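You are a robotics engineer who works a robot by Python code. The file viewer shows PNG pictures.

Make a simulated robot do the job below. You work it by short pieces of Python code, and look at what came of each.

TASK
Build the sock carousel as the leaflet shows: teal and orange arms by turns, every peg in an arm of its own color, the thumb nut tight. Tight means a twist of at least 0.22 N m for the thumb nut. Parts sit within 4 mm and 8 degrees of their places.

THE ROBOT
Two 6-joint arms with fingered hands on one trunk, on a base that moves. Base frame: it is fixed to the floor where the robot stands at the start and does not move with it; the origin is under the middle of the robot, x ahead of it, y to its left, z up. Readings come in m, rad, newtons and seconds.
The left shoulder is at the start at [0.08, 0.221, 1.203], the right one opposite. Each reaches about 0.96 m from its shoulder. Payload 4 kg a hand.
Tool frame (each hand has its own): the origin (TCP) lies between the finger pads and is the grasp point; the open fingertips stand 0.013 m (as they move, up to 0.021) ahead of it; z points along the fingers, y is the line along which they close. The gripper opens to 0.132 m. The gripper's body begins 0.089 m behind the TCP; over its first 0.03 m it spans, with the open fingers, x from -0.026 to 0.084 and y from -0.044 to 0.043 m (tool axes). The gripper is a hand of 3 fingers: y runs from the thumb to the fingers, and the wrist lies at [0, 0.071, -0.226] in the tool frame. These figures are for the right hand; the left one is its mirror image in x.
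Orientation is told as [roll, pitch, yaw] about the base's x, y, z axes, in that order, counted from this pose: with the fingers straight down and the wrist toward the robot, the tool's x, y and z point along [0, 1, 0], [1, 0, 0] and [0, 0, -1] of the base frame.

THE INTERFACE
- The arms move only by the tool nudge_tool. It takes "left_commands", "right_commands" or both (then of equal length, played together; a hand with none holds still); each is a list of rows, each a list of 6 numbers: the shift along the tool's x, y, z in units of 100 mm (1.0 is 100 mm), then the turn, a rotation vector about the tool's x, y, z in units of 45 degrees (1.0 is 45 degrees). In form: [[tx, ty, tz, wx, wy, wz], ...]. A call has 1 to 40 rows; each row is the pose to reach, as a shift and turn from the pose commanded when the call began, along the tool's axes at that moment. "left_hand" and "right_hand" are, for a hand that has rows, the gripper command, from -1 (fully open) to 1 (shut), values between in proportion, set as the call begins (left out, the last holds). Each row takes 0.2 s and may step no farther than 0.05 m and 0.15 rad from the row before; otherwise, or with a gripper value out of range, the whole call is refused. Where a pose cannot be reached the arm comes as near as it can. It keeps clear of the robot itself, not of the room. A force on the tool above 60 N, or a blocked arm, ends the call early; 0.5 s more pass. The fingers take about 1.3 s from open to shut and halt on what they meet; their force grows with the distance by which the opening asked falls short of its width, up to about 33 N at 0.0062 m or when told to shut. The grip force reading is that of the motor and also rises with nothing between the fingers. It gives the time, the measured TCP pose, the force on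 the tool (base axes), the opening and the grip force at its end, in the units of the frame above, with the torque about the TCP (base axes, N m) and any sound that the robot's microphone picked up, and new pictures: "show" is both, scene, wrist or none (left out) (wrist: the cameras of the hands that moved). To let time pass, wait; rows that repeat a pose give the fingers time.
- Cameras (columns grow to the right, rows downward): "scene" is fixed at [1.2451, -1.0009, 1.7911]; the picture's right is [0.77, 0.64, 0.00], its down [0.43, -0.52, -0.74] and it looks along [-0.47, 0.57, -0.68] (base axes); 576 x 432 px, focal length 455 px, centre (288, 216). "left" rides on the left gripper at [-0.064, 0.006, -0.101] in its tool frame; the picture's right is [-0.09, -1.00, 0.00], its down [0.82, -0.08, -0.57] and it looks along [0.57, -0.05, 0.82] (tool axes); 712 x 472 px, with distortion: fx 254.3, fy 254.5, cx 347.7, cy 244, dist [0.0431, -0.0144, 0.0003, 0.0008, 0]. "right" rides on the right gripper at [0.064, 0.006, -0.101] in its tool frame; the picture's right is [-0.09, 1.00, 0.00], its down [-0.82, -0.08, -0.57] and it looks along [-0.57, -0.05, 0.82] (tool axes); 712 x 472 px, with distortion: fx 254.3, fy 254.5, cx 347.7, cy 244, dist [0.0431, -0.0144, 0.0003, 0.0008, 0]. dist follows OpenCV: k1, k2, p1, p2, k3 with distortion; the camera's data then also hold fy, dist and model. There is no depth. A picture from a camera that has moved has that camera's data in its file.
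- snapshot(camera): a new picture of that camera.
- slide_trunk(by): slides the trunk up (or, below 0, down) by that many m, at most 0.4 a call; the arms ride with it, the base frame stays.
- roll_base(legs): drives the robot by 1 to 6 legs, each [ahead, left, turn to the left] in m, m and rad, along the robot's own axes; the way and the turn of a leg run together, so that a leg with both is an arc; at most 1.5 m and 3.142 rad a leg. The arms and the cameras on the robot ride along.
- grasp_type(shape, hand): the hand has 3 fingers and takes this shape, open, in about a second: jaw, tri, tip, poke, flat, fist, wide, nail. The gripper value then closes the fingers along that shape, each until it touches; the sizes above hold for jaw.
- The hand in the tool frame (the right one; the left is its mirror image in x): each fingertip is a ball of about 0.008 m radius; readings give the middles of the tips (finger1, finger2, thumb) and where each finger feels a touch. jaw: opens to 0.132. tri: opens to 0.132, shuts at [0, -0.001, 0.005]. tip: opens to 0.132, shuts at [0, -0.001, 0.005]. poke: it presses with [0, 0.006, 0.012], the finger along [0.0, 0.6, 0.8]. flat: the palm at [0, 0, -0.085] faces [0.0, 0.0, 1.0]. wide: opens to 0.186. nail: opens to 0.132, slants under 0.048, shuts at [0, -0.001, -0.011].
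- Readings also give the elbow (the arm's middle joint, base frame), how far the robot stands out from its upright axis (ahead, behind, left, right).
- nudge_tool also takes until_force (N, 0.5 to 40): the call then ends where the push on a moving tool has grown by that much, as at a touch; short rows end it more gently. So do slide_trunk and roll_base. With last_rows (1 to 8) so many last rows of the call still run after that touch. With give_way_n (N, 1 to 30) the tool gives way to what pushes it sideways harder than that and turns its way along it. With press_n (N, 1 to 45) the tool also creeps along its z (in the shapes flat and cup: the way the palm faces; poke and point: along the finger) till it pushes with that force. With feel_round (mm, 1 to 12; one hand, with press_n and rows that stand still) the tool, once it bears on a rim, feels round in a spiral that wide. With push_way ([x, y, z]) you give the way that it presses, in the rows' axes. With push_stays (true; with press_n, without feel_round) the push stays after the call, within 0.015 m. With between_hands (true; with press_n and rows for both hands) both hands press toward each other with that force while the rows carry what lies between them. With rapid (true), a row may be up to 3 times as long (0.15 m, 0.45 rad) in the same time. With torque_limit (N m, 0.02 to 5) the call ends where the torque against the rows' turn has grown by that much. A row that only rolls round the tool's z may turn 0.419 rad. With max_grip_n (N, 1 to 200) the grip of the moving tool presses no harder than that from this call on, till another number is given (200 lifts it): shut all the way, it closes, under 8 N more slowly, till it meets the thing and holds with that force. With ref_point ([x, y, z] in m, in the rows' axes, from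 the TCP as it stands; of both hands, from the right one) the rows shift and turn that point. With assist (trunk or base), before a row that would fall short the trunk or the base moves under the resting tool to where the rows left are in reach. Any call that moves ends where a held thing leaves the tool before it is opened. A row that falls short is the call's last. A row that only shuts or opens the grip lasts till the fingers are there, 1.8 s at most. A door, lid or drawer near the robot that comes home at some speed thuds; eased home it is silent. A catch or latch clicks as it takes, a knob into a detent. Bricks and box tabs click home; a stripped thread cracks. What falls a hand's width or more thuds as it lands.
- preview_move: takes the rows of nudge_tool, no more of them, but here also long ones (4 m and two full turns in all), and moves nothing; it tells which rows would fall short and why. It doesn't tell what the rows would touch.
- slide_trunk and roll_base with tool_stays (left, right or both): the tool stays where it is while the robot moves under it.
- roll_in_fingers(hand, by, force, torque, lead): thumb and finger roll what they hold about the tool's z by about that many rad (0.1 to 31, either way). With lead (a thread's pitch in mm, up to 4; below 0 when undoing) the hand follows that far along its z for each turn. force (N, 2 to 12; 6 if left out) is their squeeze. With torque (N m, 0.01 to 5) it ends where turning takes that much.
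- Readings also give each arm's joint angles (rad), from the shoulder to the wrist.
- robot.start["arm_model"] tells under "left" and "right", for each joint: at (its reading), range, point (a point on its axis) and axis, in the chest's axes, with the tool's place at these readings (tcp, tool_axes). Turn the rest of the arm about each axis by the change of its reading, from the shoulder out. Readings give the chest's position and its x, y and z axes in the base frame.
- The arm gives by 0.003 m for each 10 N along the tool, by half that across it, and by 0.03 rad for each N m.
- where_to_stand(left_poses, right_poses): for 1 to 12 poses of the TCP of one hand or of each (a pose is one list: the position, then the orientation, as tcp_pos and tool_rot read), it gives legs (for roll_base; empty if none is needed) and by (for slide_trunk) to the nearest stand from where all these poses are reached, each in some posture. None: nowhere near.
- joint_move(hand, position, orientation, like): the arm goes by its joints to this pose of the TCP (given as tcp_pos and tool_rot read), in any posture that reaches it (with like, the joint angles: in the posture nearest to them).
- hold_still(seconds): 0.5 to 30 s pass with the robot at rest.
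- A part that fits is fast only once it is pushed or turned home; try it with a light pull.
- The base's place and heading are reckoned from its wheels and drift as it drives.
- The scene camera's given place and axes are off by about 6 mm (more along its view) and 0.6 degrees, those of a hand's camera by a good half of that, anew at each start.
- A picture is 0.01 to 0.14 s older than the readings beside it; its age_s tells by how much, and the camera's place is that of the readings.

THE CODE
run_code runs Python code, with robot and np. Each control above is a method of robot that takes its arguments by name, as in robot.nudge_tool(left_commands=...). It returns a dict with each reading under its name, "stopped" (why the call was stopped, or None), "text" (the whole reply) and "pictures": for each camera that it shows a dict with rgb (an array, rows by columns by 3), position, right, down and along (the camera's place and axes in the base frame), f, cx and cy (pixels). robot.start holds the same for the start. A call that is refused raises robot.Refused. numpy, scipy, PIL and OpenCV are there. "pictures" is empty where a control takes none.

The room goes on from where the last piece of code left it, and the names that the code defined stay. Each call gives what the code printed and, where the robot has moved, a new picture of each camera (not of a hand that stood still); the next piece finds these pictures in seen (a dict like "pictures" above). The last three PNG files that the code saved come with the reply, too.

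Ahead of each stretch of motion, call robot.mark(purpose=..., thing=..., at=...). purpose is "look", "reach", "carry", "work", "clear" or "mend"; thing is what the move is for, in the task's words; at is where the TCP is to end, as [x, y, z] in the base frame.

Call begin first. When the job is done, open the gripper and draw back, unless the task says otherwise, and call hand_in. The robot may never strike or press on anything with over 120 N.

Request:
begin()

```text
The code runs in /workdir/runs/start0.
clock: 0.0
left_tcp_pos: [0.5324, 0.6869, 0.7532]
left_tool_rot: [0.376, -0.341, -0.065]
left_ft_force: [-0.5, -0.4, -0.2]
left_moment: [0.0, -0.03, 0.02]
left_finger_gap: 0.1318
left_gripper_force: 0.1
left_shape: jaw
left_fingertips: [[-0.0123, 0.0742, 0.0046], [0.0125, 0.0736, 0.0056], [0.0002, -0.075, 0.0043]]
left_joint angles: [0.716, 0.606, 0.0, 1.251, -0.501, -1.885, -0.742]
left_elbow: [0.2663, 0.3805, 0.9163]
right_tcp_pos: [0.2514, -0.2279, 1.2682]
right_tool_rot: [-0.004, 0.003, 0.001]
right_ft_force: [0.7, 0.3, -0.4]
right_moment: [0.03, -0.02, 0.0]
right_finger_gap: 0.1318
right_gripper_force: 0.1
right_shape: jaw
right_fingertips: [[0.0119, 0.0748, 0.0051], [-0.0124, 0.0741, 0.0055], [0.0, -0.0756, 0.0044]]
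right_joint angles: [0.035, 1.405, 0.0, 2.258, 0.024, 1.923, -0.019]
right_elbow: [0.4563, -0.2339, 1.1807]
trunk travel left (down, up): [-0.456, 0.384]
robot x, y, heading: [0.0004, -0.0001, 0.002]
stands out: [0.616, 0.29, 0.706, 0.294]
chest position: [0.0046, 0.0015, 1.2033]
chest axes: [[1.0, 0.0, -0.0029], [0.0, 1.0, -0.001], [0.0029, 0.001, 1.0]]
at 0 s; pictures: scene, right, left
```

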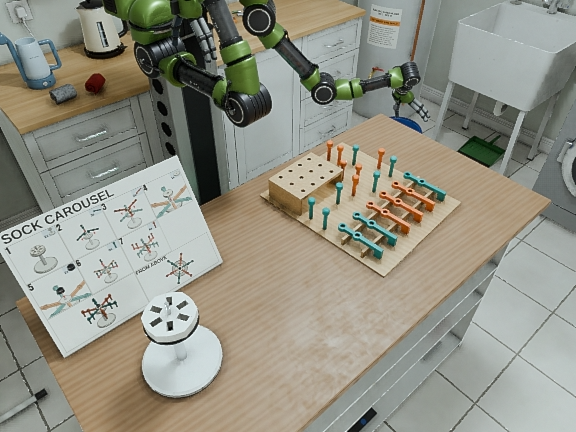

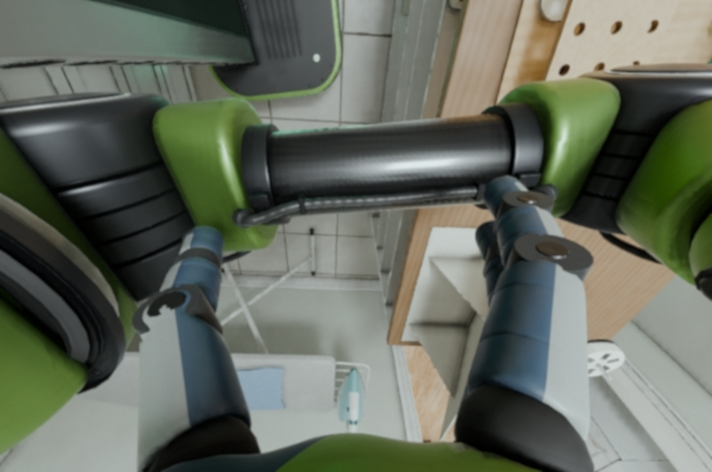

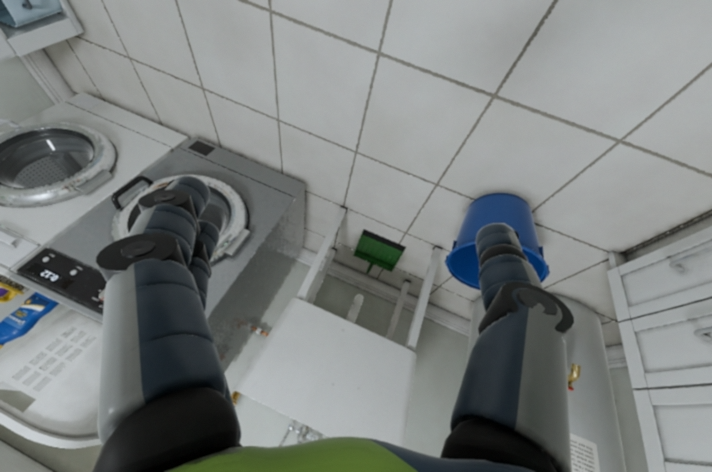

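```python
from PIL import Image
import cv2, json
s=robot.start
print(s.keys())
for k,v in s['pictures'].items():
    print(k,{a:b for a,b in v.items() if a!='rgb'})
print(json.dumps(s['arm_model'],default=lambda o:o.tolist()))
def crop(img,box,sc,name):
    im=Image.fromarray(img).crop(box); im=im.resize((int(im.width*sc),int(im.height*sc)),Image.LANCZOS); im.save(name)
imgs=[robot.snapshot(camera='scene') for i in range(8)]
print(imgs[0].keys())
S=np.mean([i['pictures']['scene']['rgb'].astype(float) for i in imgs],0).round().astype(np.uint8)
crop(S,(0,145,240,365),5,'a.png')
crop(S,(250,125,470,285),6,'b.png')
crop(S,(120,275,240,405),7,'c.png')
```

```text
dict_keys(['stopped', 'text', 'clock', 'left_tcp_pos', 'left_tool_rot', 'left_ft_force', 'left_moment', 'left_finger_gap', 'left_gripper_force', 'left_shape', 'left_fingertips', 'left_joint angles', 'left_elbow', 'right_tcp_pos', 'right_tool_rot', 'right_ft_force', 'right_moment', 'right_finger_gap', 'right_gripper_force', 'right_shape', 'right_fingertips', 'right_joint angles', 'right_elbow', 'trunk travel left (down, up)', 'robot x, y, heading', 'stands out', 'chest position', 'chest axes', 'pictures', 'arm_model'])
scene {'position': array([ 1.2451, -1.0009,  1.7911]), 'right': array([0.7698, 0.6382, 0.    ]), 'down': array([ 0.4319, -0.5209, -0.7363]), 'along': array([-0.4699,  0.5668, -0.6767]), 'f': 454.8, 'cx': 288.0, 'cy': 216.0, 'age_s': 0.112}
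right {'position': array([ 0.2579, -0.1636,  1.3688]), 'right': array([ 9.957e-01, -9.270e-02, -9.000e-04]), 'down': array([-0.0753, -0.8141,  0.5758]), 'along': array([-0.0541, -0.5733, -0.8175]), 'f': 254.3, 'cx': 347.7, 'cy': 244.0, 'fy': 254.5, 'dist': array([ 0.0431, -0.0144,  0.0003,  0.0008,  0.    ]), 'model': 'radial', 'age_s': 0.105}
left {'position': array([0.5083, 0.5909, 0.8214]), 'right': array([-0.9305, -0.0249, -0.3655]), 'down': array([-0.3136,  0.5694,  0.7599]), 'along': array([ 0.1891,  0.8217, -0.5376]), 'f': 254.3, 'cx': 347.7, 'cy': 244.0, 'fy': 254.5, 'dist': array([ 0.0431, -0.0144,  0.0003,  0.0008,  0.    ]), 'model': 'radial', 'age_s': 0.125}
{"left": {"at": [0.71541, 0.60563, 0.0, 1.25192, -0.50108, -1.88513, -0.74229], "range": [[-1.8675, 1.8675], [-1.15192, 2.16421], [0.0, 0.0], [0.03491, 2.56563], [-2.86234, 2.86234], [-2.00713, 2.00713], [-3.00197, 3.00197]], "point": [[0.0762, 0.2195, 0.1042], [0.0765, 0.2196, 0.0006], [0.1251, 0.2617, -0.0917], [0.262, 0.3804, -0.2854], [0.3494, 0.4563, -0.2905], [0.5175, 0.6026, -0.2242], [0.4935, 0.624, -0.2863]], "axis": [[-0.0029, -0.001, 1.0], [0.656, -0.7548, 0.0011], [0.0, 0.0, 0.0], [0.656, -0.7548, 0.0011], [-0.7231, -0.6289, -0.2855], [0.6792, -0.5724, -0.4594], [0.343, -0.3058, 0.8881]], "slides": [false, false, false, false, false, false, false], "tcp": [0.5278, 0.6851, -0.4455], "tool_axes": [[-0.0619, 0.9361, 0.3463], [0.9385, -0.0635, 0.3394], [0.3397, 0.346, -0.8746]]}, "right": {"at": [0.03543, 1.40569, 0.0, 2.25863, 0.02409, 1.92283, -0.01885], "range": [[-1.8675, 1.8675], [-1.15192, 2.16421], [0.0, 0.0], [0.03491, 2.56563], [-2.86234, 2.86234], [-2.00713, 2.00713], [-3.00197, 3.00197]], "point": [[0.0762, -0.2221, 0.1037], [0.0765, -0.222, 0.0001], [0.1875, -0.2259, -0.018], [0.4525,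 -0.2353, -0.023], [0.4304, -0.2347, 0.0907], [0.3138, -0.2308, 0.2919], [0.269, -0.2307, 0.2381]], "axis": [[0.0029, 0.001, -1.0], [-0.0354, -0.9994, -0.0011], [0.0, 0.0, 0.0], [-0.0354, -0.9994, -0.0011], [-0.5015, 0.0168, 0.865], [-0.0145, -0.9998, 0.011], [-0.6391, 0.0008, -0.7691]], "slides": [false, false, false, false, false, false, false], "tcp": [0.2441, -0.2305, 0.066], "tool_axes": [[0.0, 1.0, 0.001], [1.0, 0.0, 0.0048], [0.0048, 0.001, -1.0]]}}
dict_keys(['stopped', 'text', 'taken', 'pictures'])
at 0 s; pictures: a.png, b.png, c.png
```

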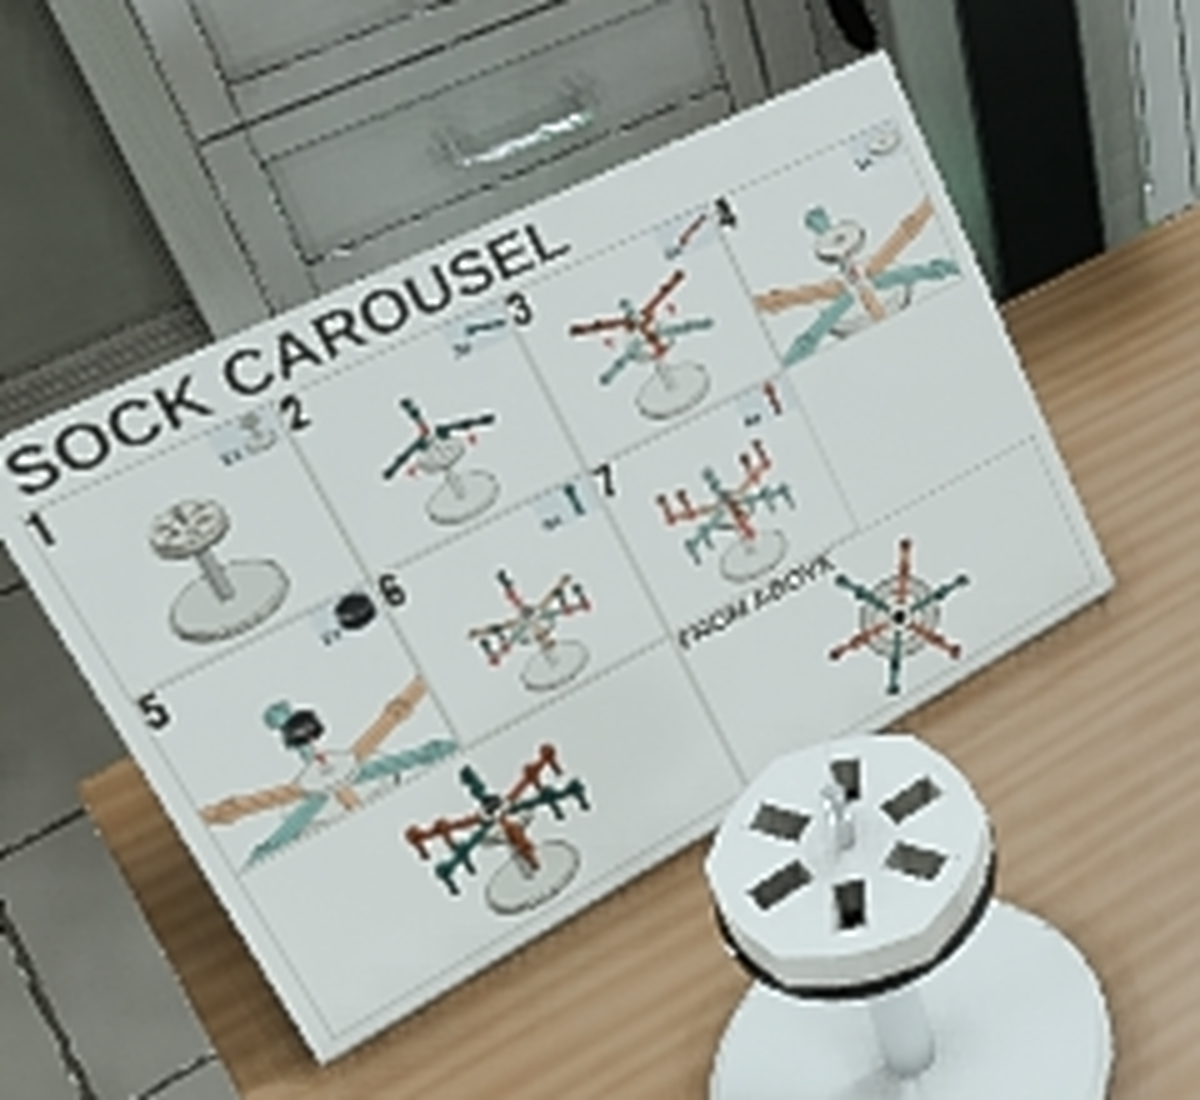

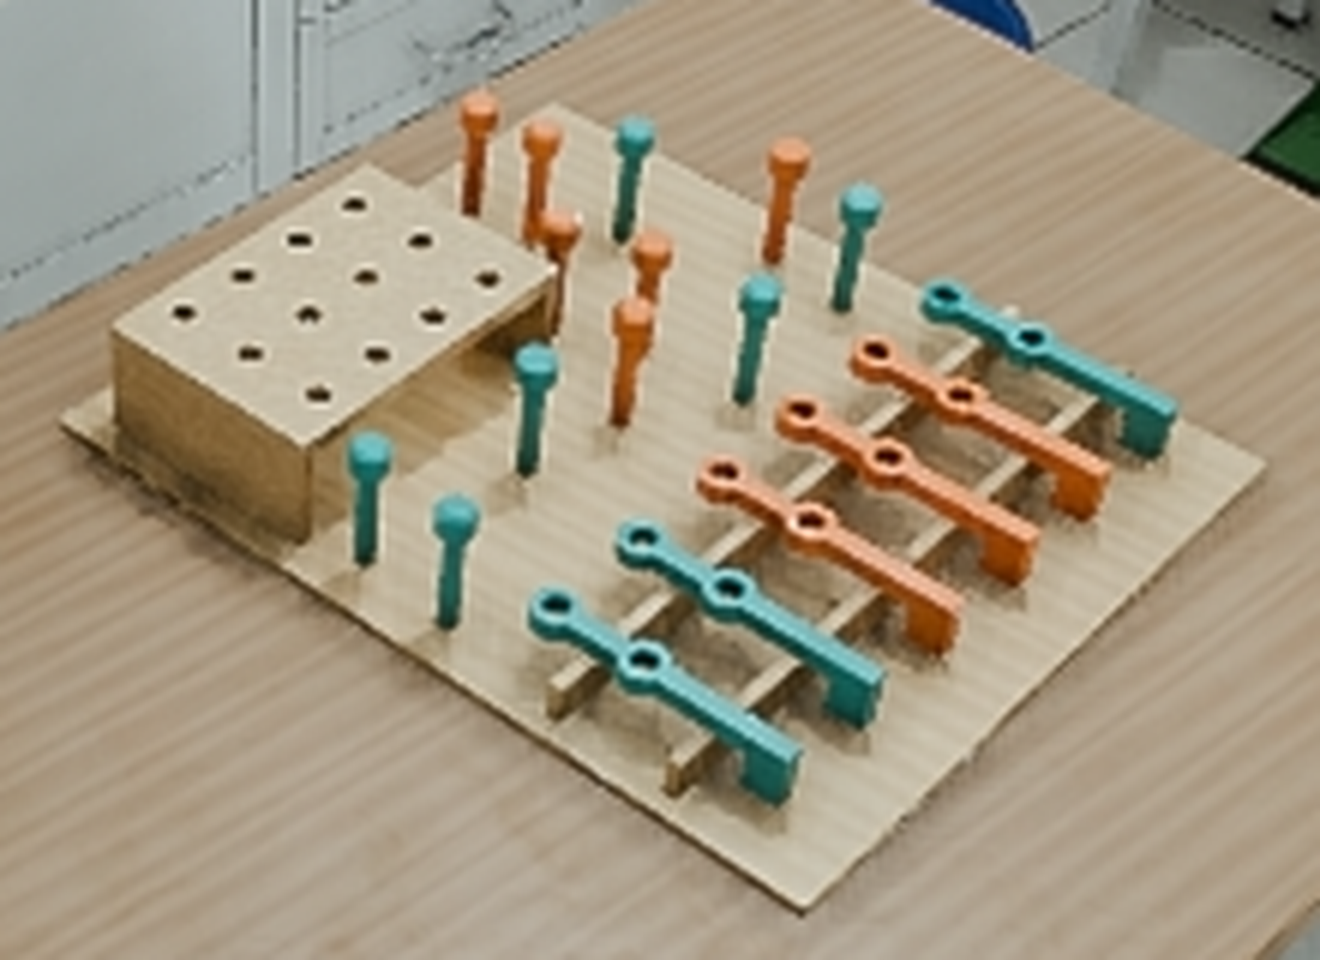

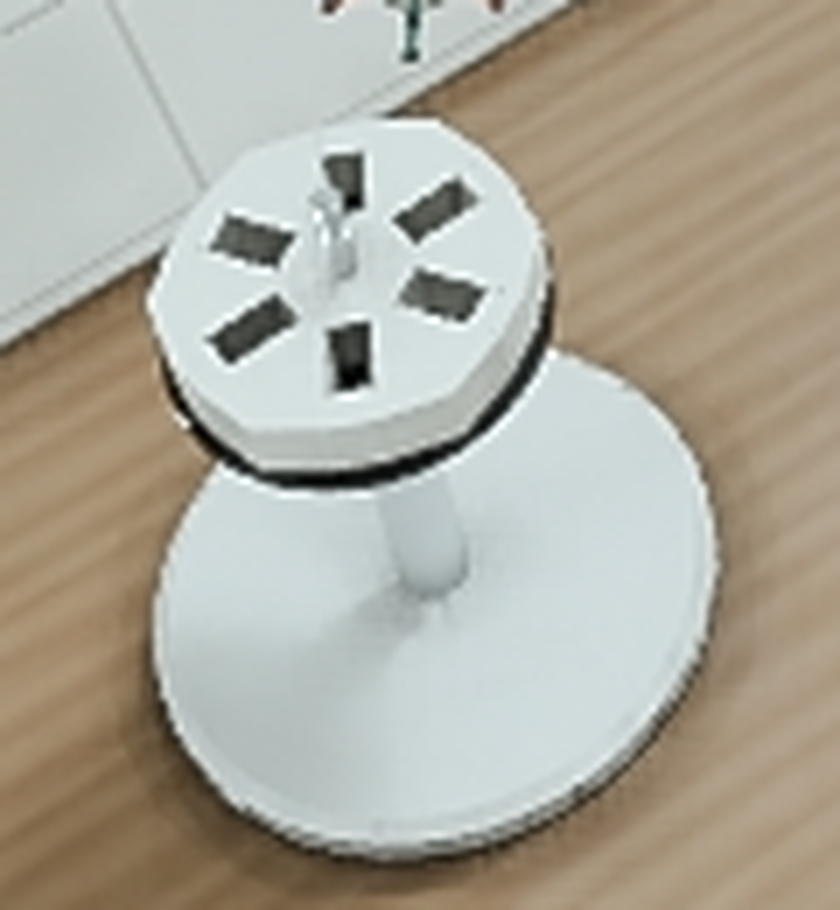

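```python
imgs=[robot.snapshot(camera='scene') for i in range(24)]
S=np.mean([i['pictures']['scene']['rgb'].astype(float) for i in imgs],0).round().astype(np.uint8)
SC=imgs[0]['pictures']['scene']
src=np.float32([[-16,145+450/5+5],[885/5,145+50/5],[1113/5,145+585/5],[322/5,145+1062/5]])
dst=np.float32([[0,0],[1500,0],[1500,1050],[0,1050]])
H=cv2.getPerspectiveTransform(src-0.5,dst)
Image.fromarray(cv2.warpPerspective(S,H,(1500,1050),flags=cv2.INTER_LANCZOS4)).save('a.png')
Rr=np.mean([robot.snapshot(camera='right')['pictures']['right']['rgb'].astype(float) for i in range(6)],0).round().astype(np.uint8)
crop(Rr,(460,0,712,110),5,'b.png')
crop(Rr,(380,200,712,472),4,'c.png')
```

```text
at 0 s; pictures: a.png, b.png, c.png
```

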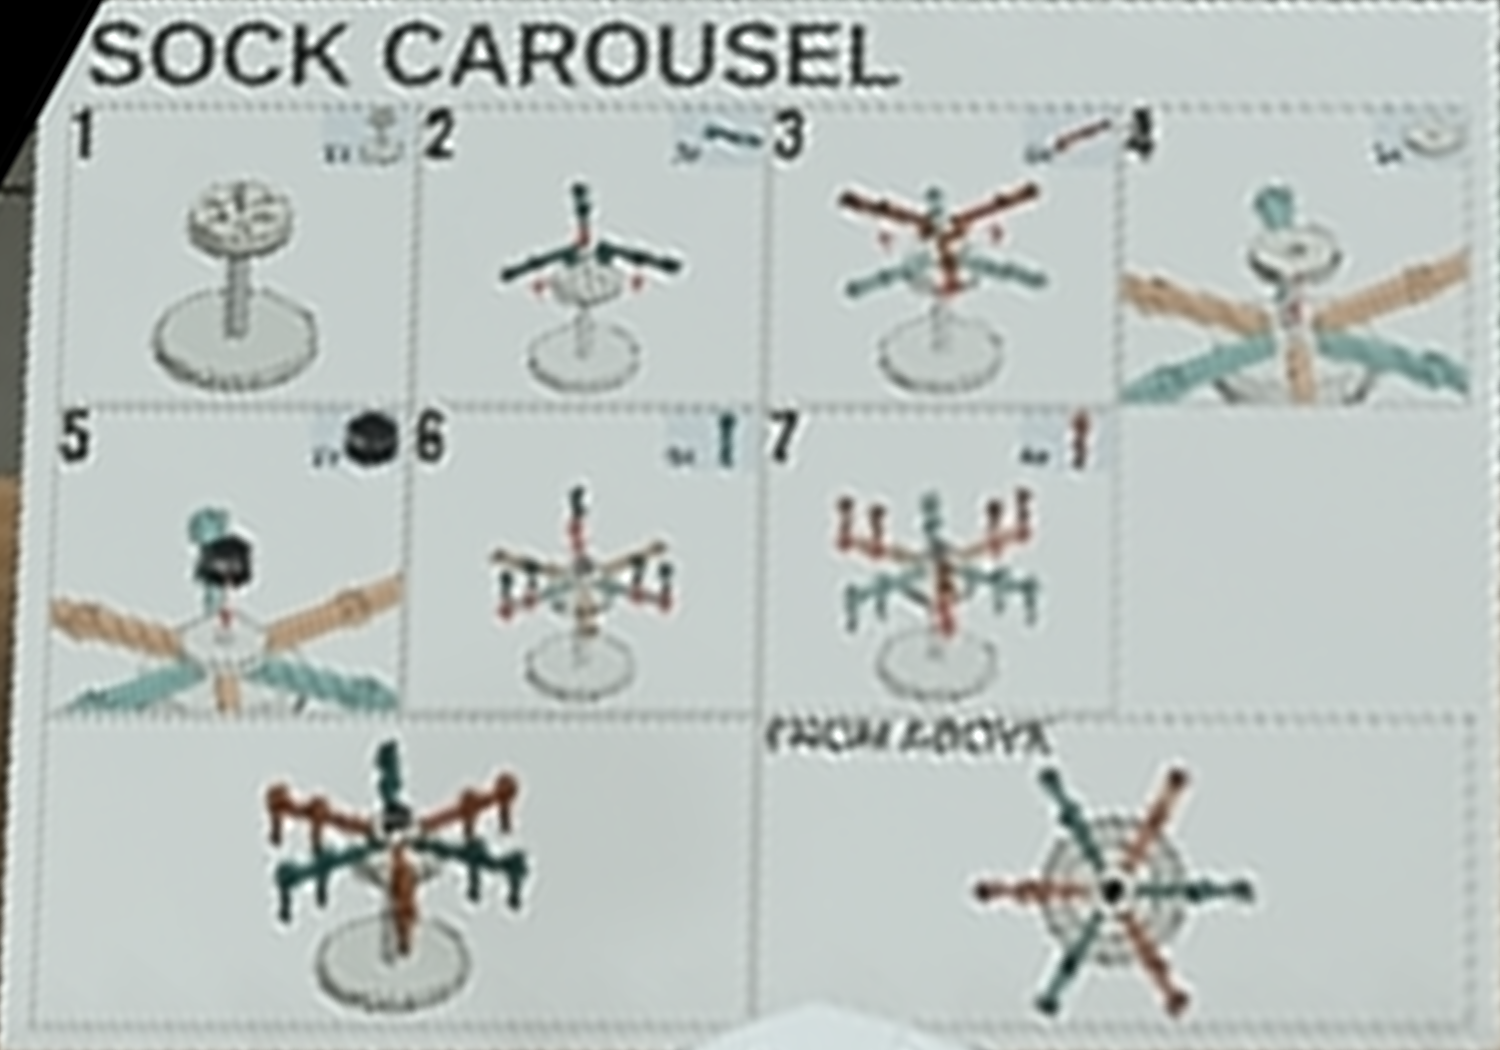

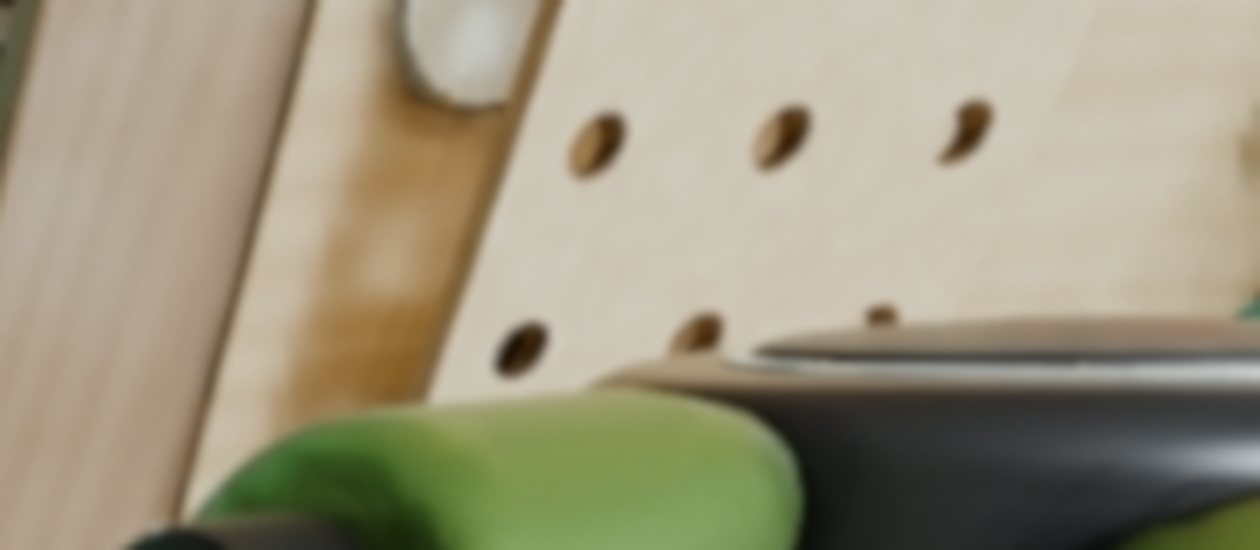

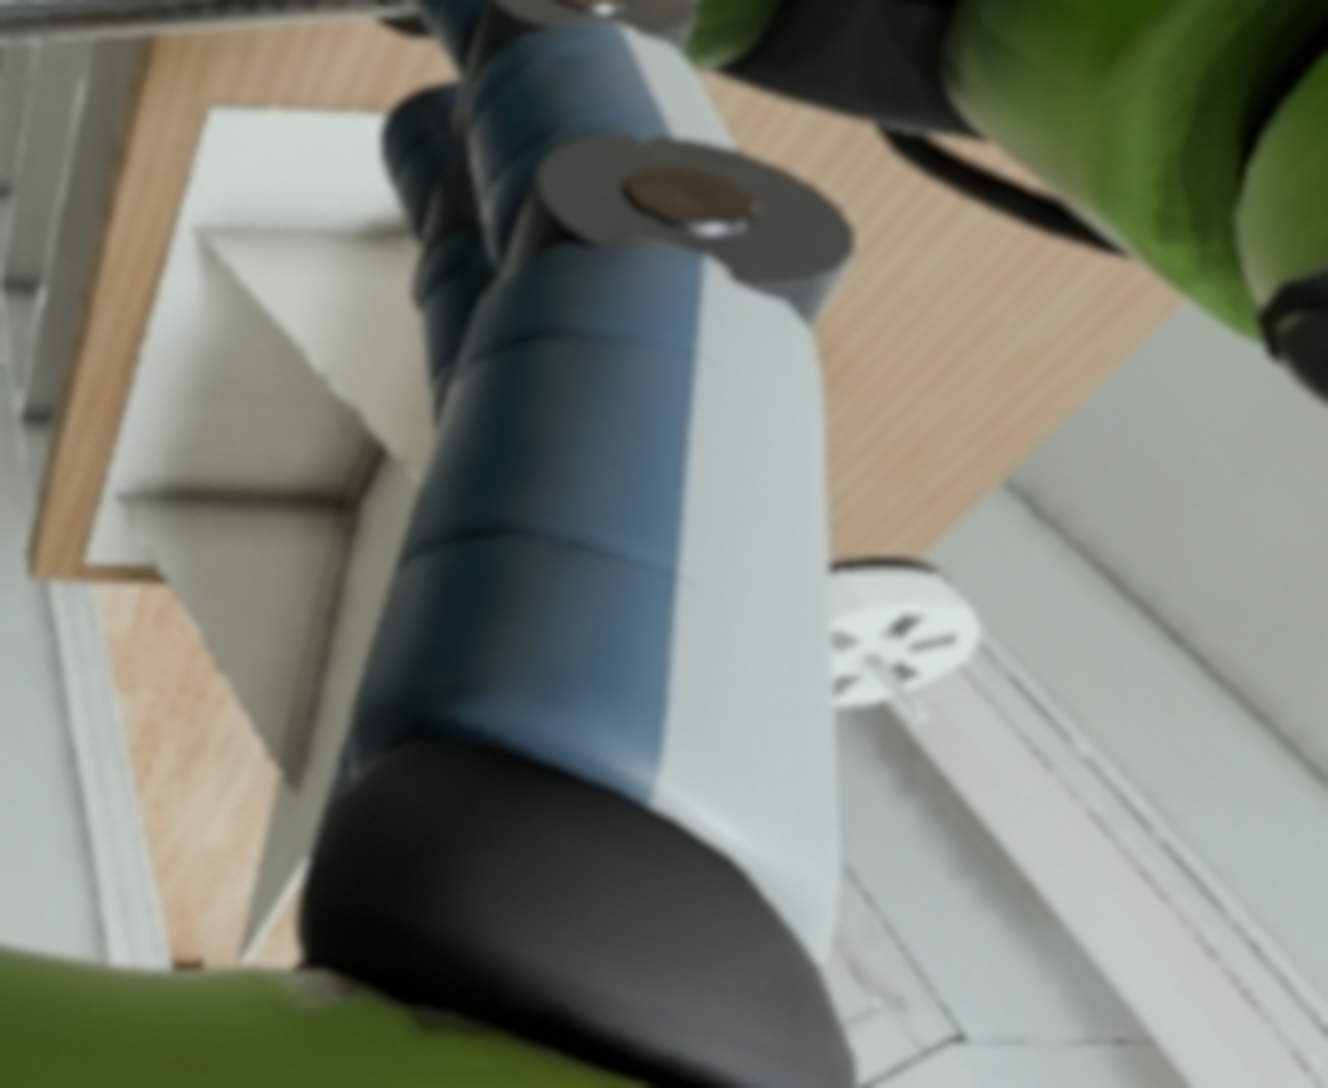

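```python
from scipy.spatial.transform import Rotation as Rot
from scipy.optimize import least_squares
np.set_printoptions(precision=4,suppress=True,linewidth=160)
def Kd(c):
    return np.array([[c['f'],0,c['cx']],[0,c.get('fy',c['f']),c['cy']],[0,0,1.]]), np.array(c.get('dist',np.zeros(5)),float)
def camR(c):
    M=np.array([c['right'],c['down'],c['along']],float).T
    u,_,vt=np.linalg.svd(M); return u@vt
def ray(c,uv):
    K,d=Kd(c)
    p=cv2.undistortPointsIter(np.array(uv,float).reshape(-1,1,2),K,d,None,None,(3,50,1e-9)).reshape(-1,2)
    v=np.c_[p,np.ones(len(p))]@camR(c).T
    v/=np.linalg.norm(v,axis=1)[:,None]
    return v if np.ndim(uv)>1 else v[0]
def onz(c,uv,z):
    v=ray(c,uv); o=np.array(c['position'])
    if v.ndim==1: return o+v*(z-o[2])/v[2]
    return o+v*((z-o[2])/v[:,2])[:,None]
def proj(c,P):
    K,d=Kd(c); P=np.array(P,float)
    q=(P.reshape(-1,3)-np.array(c['position']))@camR(c)
    uv=cv2.projectPoints(q,np.zeros(3),np.zeros(3),K,d)[0].reshape(-1,2)
    return uv if P.ndim>1 else uv[0]
def tri(obs):
    A=np.zeros((3,3));b=np.zeros(3)
    for c,uv in obs:
        v=ray(c,uv);M=np.eye(3)-np.outer(v,v);A+=M;b+=M@np.array(c['position'])
    P=np.linalg.solve(A,b)
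    return P,[np.round(proj(c,P)-uv,1) for c,uv in obs]
R0=s['pictures']['right']
def sb(x,y): return (250+x/6-.5,125+y/6-.5)
def rb(x,y): return (460+x/5-.5,y/5-.5)
def rc(x,y): return (380+x/4-.5,200+y/4-.5)
def sc_(x,y): return (120+x/7-.5,275+y/7-.5)
for a,b in [((184,313),(521,349)),((243,276),(598,146)),((309,315),(783,137))]:
    print(tri([(SC,sb(*a)),(R0,rb(*b))]))
print('stud top',tri([(SC,sc_(322,198)),(R0,rc(922,716))]))
print('stud base',tri([(SC,sc_(345,268)),(R0,rc(872,660))]))
print('table corner',tri([(SC,(15.5,301.5)),(R0,rc(30,577))]))
```

```text
(array([ 0.539 , -0.195 ,  0.9618]), [array([-2. ,  0.9]), array([ 5.6, -5.2])])
(array([ 0.5424, -0.1541,  0.9616]), [array([-2.2,  1.1]), array([ 6.9, -6.7])])
(array([ 0.5871, -0.1565,  0.9602]), [array([-2.1,  1.2]), array([ 7.2, -6.4])])
stud top (array([ 0.7373, -0.745 ,  1.0892]), [array([1.9, 0.1]), array([-1.5,  1.1])])
stud base (array([ 0.7375, -0.7456,  1.0585]), [array([1.3, 0.1]), array([-1. ,  0.7])])
table corner (array([ 0.3108, -0.903 ,  0.8883]), [array([2.3, 1. ]), array([-1. ,  1.5])])
at 0 s; pictures: none, as the robot has not moved
```

```python
for a,b in [((243,276),(521,349)),((300,240),(598,146)),((366,277),(783,137)),((300,240),(521,349)),((355,204),(598,146)),((184,313),(598,146))]:
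    print(a,b,tri([(SC,sb(*a)),(R0,rb(*b))]))
for z in (0.86,0.88,0.90):
    print(z)
    print(' table',onz(SC,[(15.5,301.5),(380,114),(551,200),(300,432)],z))
    print(' tray',onz(SC,[sb(62,420),sb(555,103),sb(1265,462),sb(803,908)],z))
    print(' foot',onz(SC,[sc_(435,598),sc_(153,610),sc_(718,570)],z+.012))
```

```text
(243, 276) (521, 349) (array([ 0.5455, -0.1817,  0.9718]), [array([-7.3,  3.1]), array([ 21.4, -19. ])])
(300, 240) (598, 146) (array([ 0.5494, -0.1415,  0.9709]), [array([-7.2,  3.6]), array([ 24.1, -22.7])])
(366, 277) (783, 137) (array([ 0.5939, -0.144 ,  0.9696]), [array([-7.1,  3.9]), array([ 25.4, -21.7])])
(300, 240) (521, 349) (array([ 0.5521, -0.1694,  0.9821]), [array([-12.5,   5.2]), array([ 38.6, -33.1])])
(355, 204) (598, 146) (array([ 0.5563, -0.1298,  0.9809]), [array([-12.1,   6. ]), array([ 42.5, -38.8])])
(184, 313) (598, 146) (array([ 0.5353, -0.1677,  0.9528]), [array([ 3. , -1.5]), array([-9. ,  9.1])])
0.86
 table [[ 0.2742 -0.9021  0.86  ]
 [ 0.4969  0.4784  0.86  ]
 [ 1.188   0.3644  0.86  ]
 [ 1.0233 -0.6959  0.86  ]]
 tray [[ 0.4647 -0.2003  0.86  ]
 [ 0.4935  0.2171  0.86  ]
 [ 0.9714  0.1755  0.86  ]
 [ 0.9421 -0.2401  0.86  ]]
 foot [[ 0.7265 -0.7456  0.872 ]
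 [ 0.6611 -0.8053  0.872 ]
 [ 0.7886 -0.6814  0.872 ]]
0.88
 table [[ 0.295  -0.9042  0.88  ]
 [ 0.513   0.4467  0.88  ]
 [ 1.1892  0.335   0.88  ]
 [ 1.0281 -0.7024  0.88  ]]
 tray [[ 0.4814 -0.2175  0.88  ]
 [ 0.5096  0.1909  0.88  ]
 [ 0.9773  0.1502  0.88  ]
 [ 0.9486 -0.2564  0.88  ]]
 foot [[ 0.7378 -0.7511  0.892 ]
 [ 0.6738 -0.8095  0.892 ]
 [ 0.7985 -0.6883  0.892 ]]
0.9
 table [[ 0.3159 -0.9064  0.9   ]
 [ 0.5291  0.4149  0.9   ]
 [ 1.1904  0.3057  0.9   ]
 [ 1.0328 -0.709   0.9   ]]
 tray [[ 0.4982 -0.2347  0.9   ]
 [ 0.5258  0.1647  0.9   ]
 [ 0.9832  0.1249  0.9   ]
 [ 0.9551 -0.2728  0.9   ]]
 foot [[ 0.7491 -0.7567  0.912 ]
 [ 0.6865 -0.8138  0.912 ]
 [ 0.8084 -0.6953  0.912 ]]
at 0 s; pictures: none, as the robot has not moved
```

```python
AM=s['arm_model']
B0=np.array([[0,1,0],[1,0,0],[0,0,-1.]]).T
def rpy2R(r): return Rot.from_euler('xyz',r).as_matrix()@B0
def R2rpy(R): return Rot.from_matrix(R@B0.T).as_euler('xyz')
print(rpy2R(s['left_tool_rot']).T, np.array(AM['left']['tool_axes']))
def rod(a,t):
    K=np.array([[0,-a[2],a[1]],[a[2],0,-a[0]],[-a[1],a[0],0]]); return np.eye(3)+np.sin(t)*K+(1-np.cos(t))*K@K
IDX=[0,1,3,4,5,6]
MD={}
for h in ('left','right'):
    m=AM[h]; ax=np.array(m['axis'],float); 
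    for i in IDX: ax[i]/=np.linalg.norm(ax[i])
    T=np.array(m['tool_axes']).T; u,_,vt=np.linalg.svd(T)
    MD[h]=dict(at=np.array(m['at']),ax=ax,pt=np.array(m['point']),tcp=np.array(m['tcp']),R=u@vt,rg=np.array(m['range']))
def fk(h,q,full=False):
    m=MD[h];R=np.eye(3);t=np.zeros(3);P=[];A=[]
    for i in IDX:
        P.append(R@m['pt'][i]+t);A.append(R@m['ax'][i])
        Ri=rod(m['ax'][i],q[i]-m['at'][i]); ti=m['pt'][i]-Ri@m['pt'][i]
        t=R@ti+t;R=R@Ri
    p=R@m['tcp']+t;Rt=R@m['R']
    return (p,Rt,np.array(P),np.array(A)) if full else (p,Rt)
def ik(h,p,R,q0,it=60):
    q=np.array(q0,float);rg=MD[h]['rg']
    for k in range(it):
        pp,RR,P,A=fk(h,q,True)
        e=np.r_[p-pp,0.3*Rot.from_matrix(R@RR.T).as_rotvec()]
        if np.linalg.norm(e)<1e-4: break
        J=np.r_[np.cross(A,pp-P).T,0.3*A.T]
        dq=J.T@np.linalg.solve(J@J.T+1e-4*np.eye(6),e)
        dq*=min(1,0.4/np.abs(dq).max())
        q[IDX]+=dq;q=np.clip(q,rg[:,0],rg[:,1])
    return q,np.linalg.norm(e)
for h in MD:
    q=np.zeros(7); p,R,P,A=fk(h,q,True); print(h,p,R.T,P,A,sep='\n')
# base front, table underside
for uv in [(341,20),(335,80),(300,97)]:
    print(uv,[onz(R0,uv,z) for z in (0.15,0.25,0.3)])
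print('table edge',onz(R0,[(455,10),(437,105),(415,210),(388,343)],0.88))
print('floor edge',onz(R0,[(392,10),(385,100),(372,230),(385,320)],0.0))
print('cap',onz(R0,[(554,8)],0.893))
```

```text
[[-0.0621  0.9362  0.3461]
 [ 0.9404 -0.0612  0.3344]
 [ 0.3343  0.3462 -0.8766]] [[-0.0619  0.9361  0.3463]
 [ 0.9385 -0.0635  0.3394]
 [ 0.3397  0.346  -0.8746]]
left
[ 0.1699  0.2206 -0.9344]
[[-0.0001  1.      0.0011]
 [ 0.7643 -0.0006  0.6449]
 [ 0.6449  0.0009 -0.7643]]
[[ 0.0762  0.2195  0.1042]
 [ 0.0765  0.2196  0.0006]
 [ 0.1155  0.22   -0.3743]
 [ 0.0779  0.2201 -0.4839]
 [ 0.0785  0.2203 -0.7164]
 [ 0.0787  0.2204 -0.7863]]
[[-0.0029 -0.001   1.    ]
 [ 0.0001 -1.     -0.001 ]
 [ 0.0001 -1.     -0.001 ]
 [-0.0028 -0.0011  1.    ]
 [ 0.0001 -1.     -0.0011]
 [-0.0027 -0.0011  1.    ]]
right
[ 0.17   -0.2211 -0.935 ]
[[ 0.0001  1.      0.0009]
 [ 0.7642 -0.0007  0.645 ]
 [ 0.645   0.0007 -0.7642]]
[[ 0.0762 -0.2221  0.1037]
 [ 0.0765 -0.222   0.0001]
 [ 0.1156 -0.2216 -0.3748]
 [ 0.078  -0.2216 -0.4844]
 [ 0.0786 -0.2214 -0.7169]
 [ 0.0787 -0.2212 -0.787 ]]
[[ 0.0029  0.001  -1.    ]
 [ 0.     -1.     -0.001 ]
 [ 0.     -1.     -0.001 ]
 [ 0.003   0.001  -1.    ]
 [-0.     -1.     -0.001 ]
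 [ 0.0029  0.001  -1.    ]]
(341, 20) [array([ 0.2435, -0.0435,  0.15  ]), array([ 0.2446, -0.0533,  0.25  ]), array([ 0.2452, -0.0582,  0.3   ])]
(335, 80) [array([ 0.2006, -0.2167,  0.15  ]), array([ 0.2053, -0.2124,  0.25  ]), array([ 0.2077, -0.2102,  0.3   ])]
(300, 97) [array([ 0.0496, -0.2613,  0.15  ]), array([ 0.0667, -0.2533,  0.25  ]), array([ 0.0752, -0.2493,  0.3   ])]
table edge [[ 0.4123 -0.1207  0.88  ]
 [ 0.4011 -0.2361  0.88  ]
 [ 0.3772 -0.431   0.88  ]
 [ 0.3181 -0.9042  0.88  ]]
floor edge [[ 0.4445 -0.0189  0.    ]
 [ 0.4164 -0.3219  0.    ]
 [ 0.3306 -1.0297  0.    ]
 [ 0.4035 -1.9179 -0.    ]]
cap [[ 0.5409 -0.1332  0.893 ]]
at 0 s; pictures: none, as the robot has not moved
```

```python
ZT=0.885
b1=onz(SC,(64,357),ZT);b2=onz(SC,(222,261.5),ZT)
v=ray(SC,(176.5,154.5));o=SC['position'];d=(b2-b1)/np.linalg.norm(b2-b1)
t=((b2-o)@d)/(v@d);top=o+t*v
print('leaflet',b1,b2,top,top-b2+b1)
# pegs: head tops and feet
pegs0=[('o',(480,103),(470,212)),('o',(542,132),(533,243)),('t',(635,130),(622,238)),('o',(789,152),(772,260)),('t',(861,197),(842,308)),('o',(560,220),(550,335)),('o',(652,242),(640,358)),('t',(761,288),(744,400)),('o',(634,309),(622,423)),('t',(537,356),(526,472)),('t',(371,446),(365,562)),('t',(456,507),(448,625))]
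for c,a,b in pegs0:
    P=onz(SC,sb(*b),ZT+.006); v=ray(SC,sb(*a)); t=((P-o)[:2]@v[:2])/(v[:2]@v[:2]); print(c,P,o+t*v)
arms0=[('t',(553,603),(645,660),(797,752)),('t',(640,537),(730,587),(879,675)),('o',(722,470),(811,520),(957,605)),('o',(802,409),(888,457),(1033,537)),('o',(875,350),(960,395),(1105,470)),('t',(946,295),(1031,338),(1172,408))]
for c,*pp in arms0: print(c,onz(SC,[sb(*p) for p in pp],ZT+.04).ravel())
slots0=[(347,180),(436,207),(443,295),(351,356),(252,329),(252,240)]
Q=onz(SC,[sc_(*p) for p in slots0],1.058); cq=Q.mean(0); print(cq)
for q in Q: print(q,np.linalg.norm(q-cq),np.degrees(np.arctan2(*(q-cq)[1::-1])))
# reach map right arm, shoulder frame
def ik_multi(h,p,R,seeds=None):
    out=[]
    sg=1 if h=='left' else -1
    sh=MD[h]['pt'][1]; az=np.arctan2(p[1]-sh[1],p[0]-sh[0])*sg
    for q5,q6,q7 in [(0,1.5,0),(0,-1,2.8),(0,-1,-2.8),(1.5,1,0),(-1.5,1,0),(1.5,-1,0),(-1.5,-1,0),(0,1,2),(0,1,-2),(2.5,1,0),(-2.5,1,0),(0,-1,0),(0,-1,1.5),(0,-1,-1.5)]:
        q,e=ik(h,p,R,[az,0.8,0,1.0,q5,q6,q7],40)
        if e<1e-3 and not any(np.abs(q-o_).max()<0.05 for o_ in out): out.append(q)
    return out
for dz in (-0.35,-0.5):
  for r in (0.45,0.65):
    for yaw in (0,45,90,135,170,-135,-90,-45):
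        sol=ik_multi('right',np.array([0.0765+r,-0.222,dz]),rpy2R([0,0,np.radians(yaw)]))
        print(dz,r,yaw,[np.round(q[IDX],2).tolist() for q in sol])
```

```text
leaflet [ 0.529  -0.9098  0.885 ] [ 0.5949 -0.4912  0.885 ] [ 0.4512 -0.4686  1.1521] [ 0.3853 -0.8872  1.1521]
o [0.5446 0.0549 0.891 ] [0.5456 0.0555 0.9636]
o [0.5889 0.0534 0.891 ] [0.5883 0.053  0.9643]
t [0.6243 0.0888 0.891 ] [0.6244 0.0888 0.9625]
o [0.6993 0.1244 0.891 ] [0.6989 0.1242 0.9622]
t [0.7511 0.1112 0.891 ] [0.7501 0.1108 0.9635]
o [ 0.6433 -0.0087  0.891 ] [ 0.6427 -0.0091  0.9659]
o [0.6911 0.0055 0.891 ] [0.6898 0.0047 0.9661]
t [0.7519 0.0106 0.891 ] [0.7512 0.0103 0.9633]
o [ 0.7135 -0.0453  0.891 ] [ 0.7125 -0.0459  0.9644]
t [ 0.6977 -0.1082  0.891 ] [ 0.6976 -0.1083  0.9654]
t [ 0.676  -0.2126  0.891 ] [ 0.6763 -0.2124  0.9649]
t [ 0.733  -0.2223  0.891 ] [ 0.7327 -0.2225  0.9657]
t [ 0.7808 -0.2093  0.925   0.8338 -0.2135  0.925   0.9158 -0.2189  0.925 ]
t [ 0.7867 -0.146   0.925   0.8377 -0.1482  0.925   0.9195 -0.1547  0.925 ]
o [ 0.7906 -0.0801  0.925   0.8425 -0.0841  0.925   0.9243 -0.0921  0.925 ]
o [ 0.7964 -0.0152  0.925   0.8477 -0.0203  0.925   0.9293 -0.0277  0.925 ]
o [0.8006 0.0493 0.925  0.8515 0.0447 0.925  0.9334 0.0383 0.925 ]
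t [0.8059 0.1136 0.925  0.8571 0.109  0.925  0.9376 0.1028 0.925 ]
[ 0.7352 -0.7463  1.058 ]
[ 0.712  -0.7273  1.058 ] 0.030024058433661356 140.60737269714804
[ 0.7386 -0.7173  1.058 ] 0.029179768379138486 83.31731822755394
[ 0.7627 -0.7356  1.058 ] 0.02960082204037591 21.317664173958942
[ 0.7587 -0.7644  1.058 ] 0.02966053460730424 -37.44305651097796
[ 0.7313 -0.776   1.058 ] 0.02989402475418623 -97.5178827970031
[ 0.7078 -0.7575  1.058 ] 0.029578783680508862 -157.90282918238032
-0.35 0.45 0 []
-0.35 0.45 45 []
-0.35 0.45 90 []
-0.35 0.45 135 [[-0.12, 0.28, 2.11, 2.58, 1.87, 0.6], [-0.12, 0.28, 2.11, -0.56, -1.87, -2.55]]
-0.35 0.45 170 [[-0.03, 0.24, 2.18, -0.13, -1.73, -3.0]]
-0.35 0.45 -135 [[0.12, 0.28, 2.11, -2.58, 1.87, -0.6], [0.12, 0.28, 2.11, 0.56, -1.87, 2.54]]
-0.35 0.45 -90 []
-0.35 0.45 -45 []
-0.35 0.65 0 []
-0.35 0.65 45 []
-0.35 0.65 90 [[-0.11, 0.9, 1.0, 2.4, 1.89, 1.43], [-0.11, 0.9, 1.0, -0.74, -1.89, -1.71]]
-0.35 0.65 135 [[-0.08, 0.74, 1.31, 2.63, 1.56, 0.74], [-0.08, 0.74, 1.31, -0.51, -1.56, -2.4]]
-0.35 0.65 170 [[-0.02, 0.68, 1.42, -0.13, -1.42, -2.97]]
-0.35 0.65 -135 [[0.08, 0.74, 1.31, -2.63, 1.56, -0.74], [0.08, 0.74, 1.31, 0.51, -1.56, 2.4]]
-0.35 0.65 -90 [[0.11, 0.9, 1.0, -2.4, 1.9, -1.43], [0.11, 0.9, 1.0, 0.74, -1.9, 1.71]]
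-0.35 0.65 -45 []
-0.5 0.45 0 []
-0.5 0.45 45 []
-0.5 0.45 90 [[-0.16, 0.22, 1.7, 2.39, 1.94, 1.45], [-0.16, 0.22, 1.7, -0.75, -1.94, -1.69]]
-0.5 0.45 135 [[-0.12, 0.09, 1.87, 2.61, 1.5, 0.82], [-0.12, 0.09, 1.87, -0.53, -1.5, -2.32]]
-0.5 0.45 170 [[-0.03, 0.03, 1.94, -0.14, -1.29, -2.94]]
-0.5 0.45 -135 [[0.12, 0.09, 1.87, -2.61, 1.5, -0.82], [0.13, 0.09, 1.87, 0.53, -1.5, 2.32]]
-0.5 0.45 -90 [[0.16, 0.22, 1.7, -2.4, 1.94, -1.45], [0.16, 0.22, 1.7, 0.75, -1.94, 1.69]]
-0.5 0.45 -45 []
-0.5 0.65 0 []
-0.5 0.65 45 []
-0.5 0.65 90 [[-0.11, 0.89, 0.58, 2.45, 1.57, 1.72], [-0.11, 0.9, 0.58, -0.69, -1.57, -1.43]]
-0.5 0.65 135 [[-0.08, 0.65, 1.03, 2.59, 1.24, 0.93], [-0.08, 0.65, 1.03, -0.55, -1.24, -2.21]]
-0.5 0.65 170 [[-0.02, 0.58, 1.16, -0.15, -1.05, -2.92]]
-0.5 0.65 -135 [[0.08, 0.65, 1.03, -2.6, 1.24, -0.93], [0.08, 0.65, 1.03, 0.55, -1.24, 2.21]]
-0.5 0.65 -90 [[0.11, 0.89, 0.58, -2.45, 1.57, -1.72], [0.11, 0.9, 0.58, 0.69, -1.57, 1.43]]
-0.5 0.65 -45 []
at 0 s; pictures: none, as the robot has not moved
```

```python
print('counter top edge',onz(SC,[(22,133),(150,88),(365,12)],0.9))
print('counter foot',onz(SC,[(305,150),(350,128)],0.0))
print('heater foot',onz(SC,[(385,122),(400,112)],0.0),'sink legs',onz(SC,[(438,137),(503,177),(466,128)],0))
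L0=s['pictures']['left']
print('L counter foot',onz(L0,[(612,255),(712,212)],0),'bucket',onz(L0,[(497,195)],0))
print('ironing feet',onz(R0,[(312,232),(313,275)],0.0), onz(SC,[(45,392),(0,415)],0.02))
print('table near edge scene',onz(SC,[(16,301),(240,185),(300,155),(380,114)],0.885))
print('table far edge scene',onz(SC,[(551,200),(450,289),(300,424)],0.885))
crop(S,(200,0,576,200),3.5,'a.png')
crop(Rr,(200,0,480,260),4,'b.png')
```

```text
counter top edge [[-0.3964 -0.5267  0.9   ]
 [-0.321  -0.0143  0.9   ]
 [-0.1267  1.3361  0.9   ]]
counter foot [[-0.3385  1.0933  0.    ]
 [-0.2587  1.5292  0.    ]]
heater foot [[-0.1037  1.7672  0.    ]
 [-0.0907  1.9699  0.    ]] sink legs [[ 0.2952  1.8314  0.    ]
 [ 0.8276  1.665  -0.    ]
 [ 0.3996  2.075   0.    ]]
L counter foot [[-0.2073  1.3617  0.    ]
 [-0.2594  1.1089  0.    ]] bucket [[0.2422 1.2339 0.    ]]
ironing feet [[-0.0505 -1.0095  0.    ]
 [-0.1065 -1.3718  0.    ]] [[-0.0701 -0.9563  0.02  ]
 [-0.1174 -1.1167  0.02  ]]
table near edge scene [[ 0.2997 -0.9033  0.885 ]
 [ 0.4054 -0.2272  0.885 ]
 [ 0.4494  0.0237  0.885 ]
 [ 0.517   0.4387  0.885 ]]
table far edge scene [[ 1.1895  0.3277  0.885 ]
 [ 1.101  -0.1909  0.885 ]
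 [ 1.0197 -0.6921  0.885 ]]
at 0 s; pictures: a.png, b.png
```

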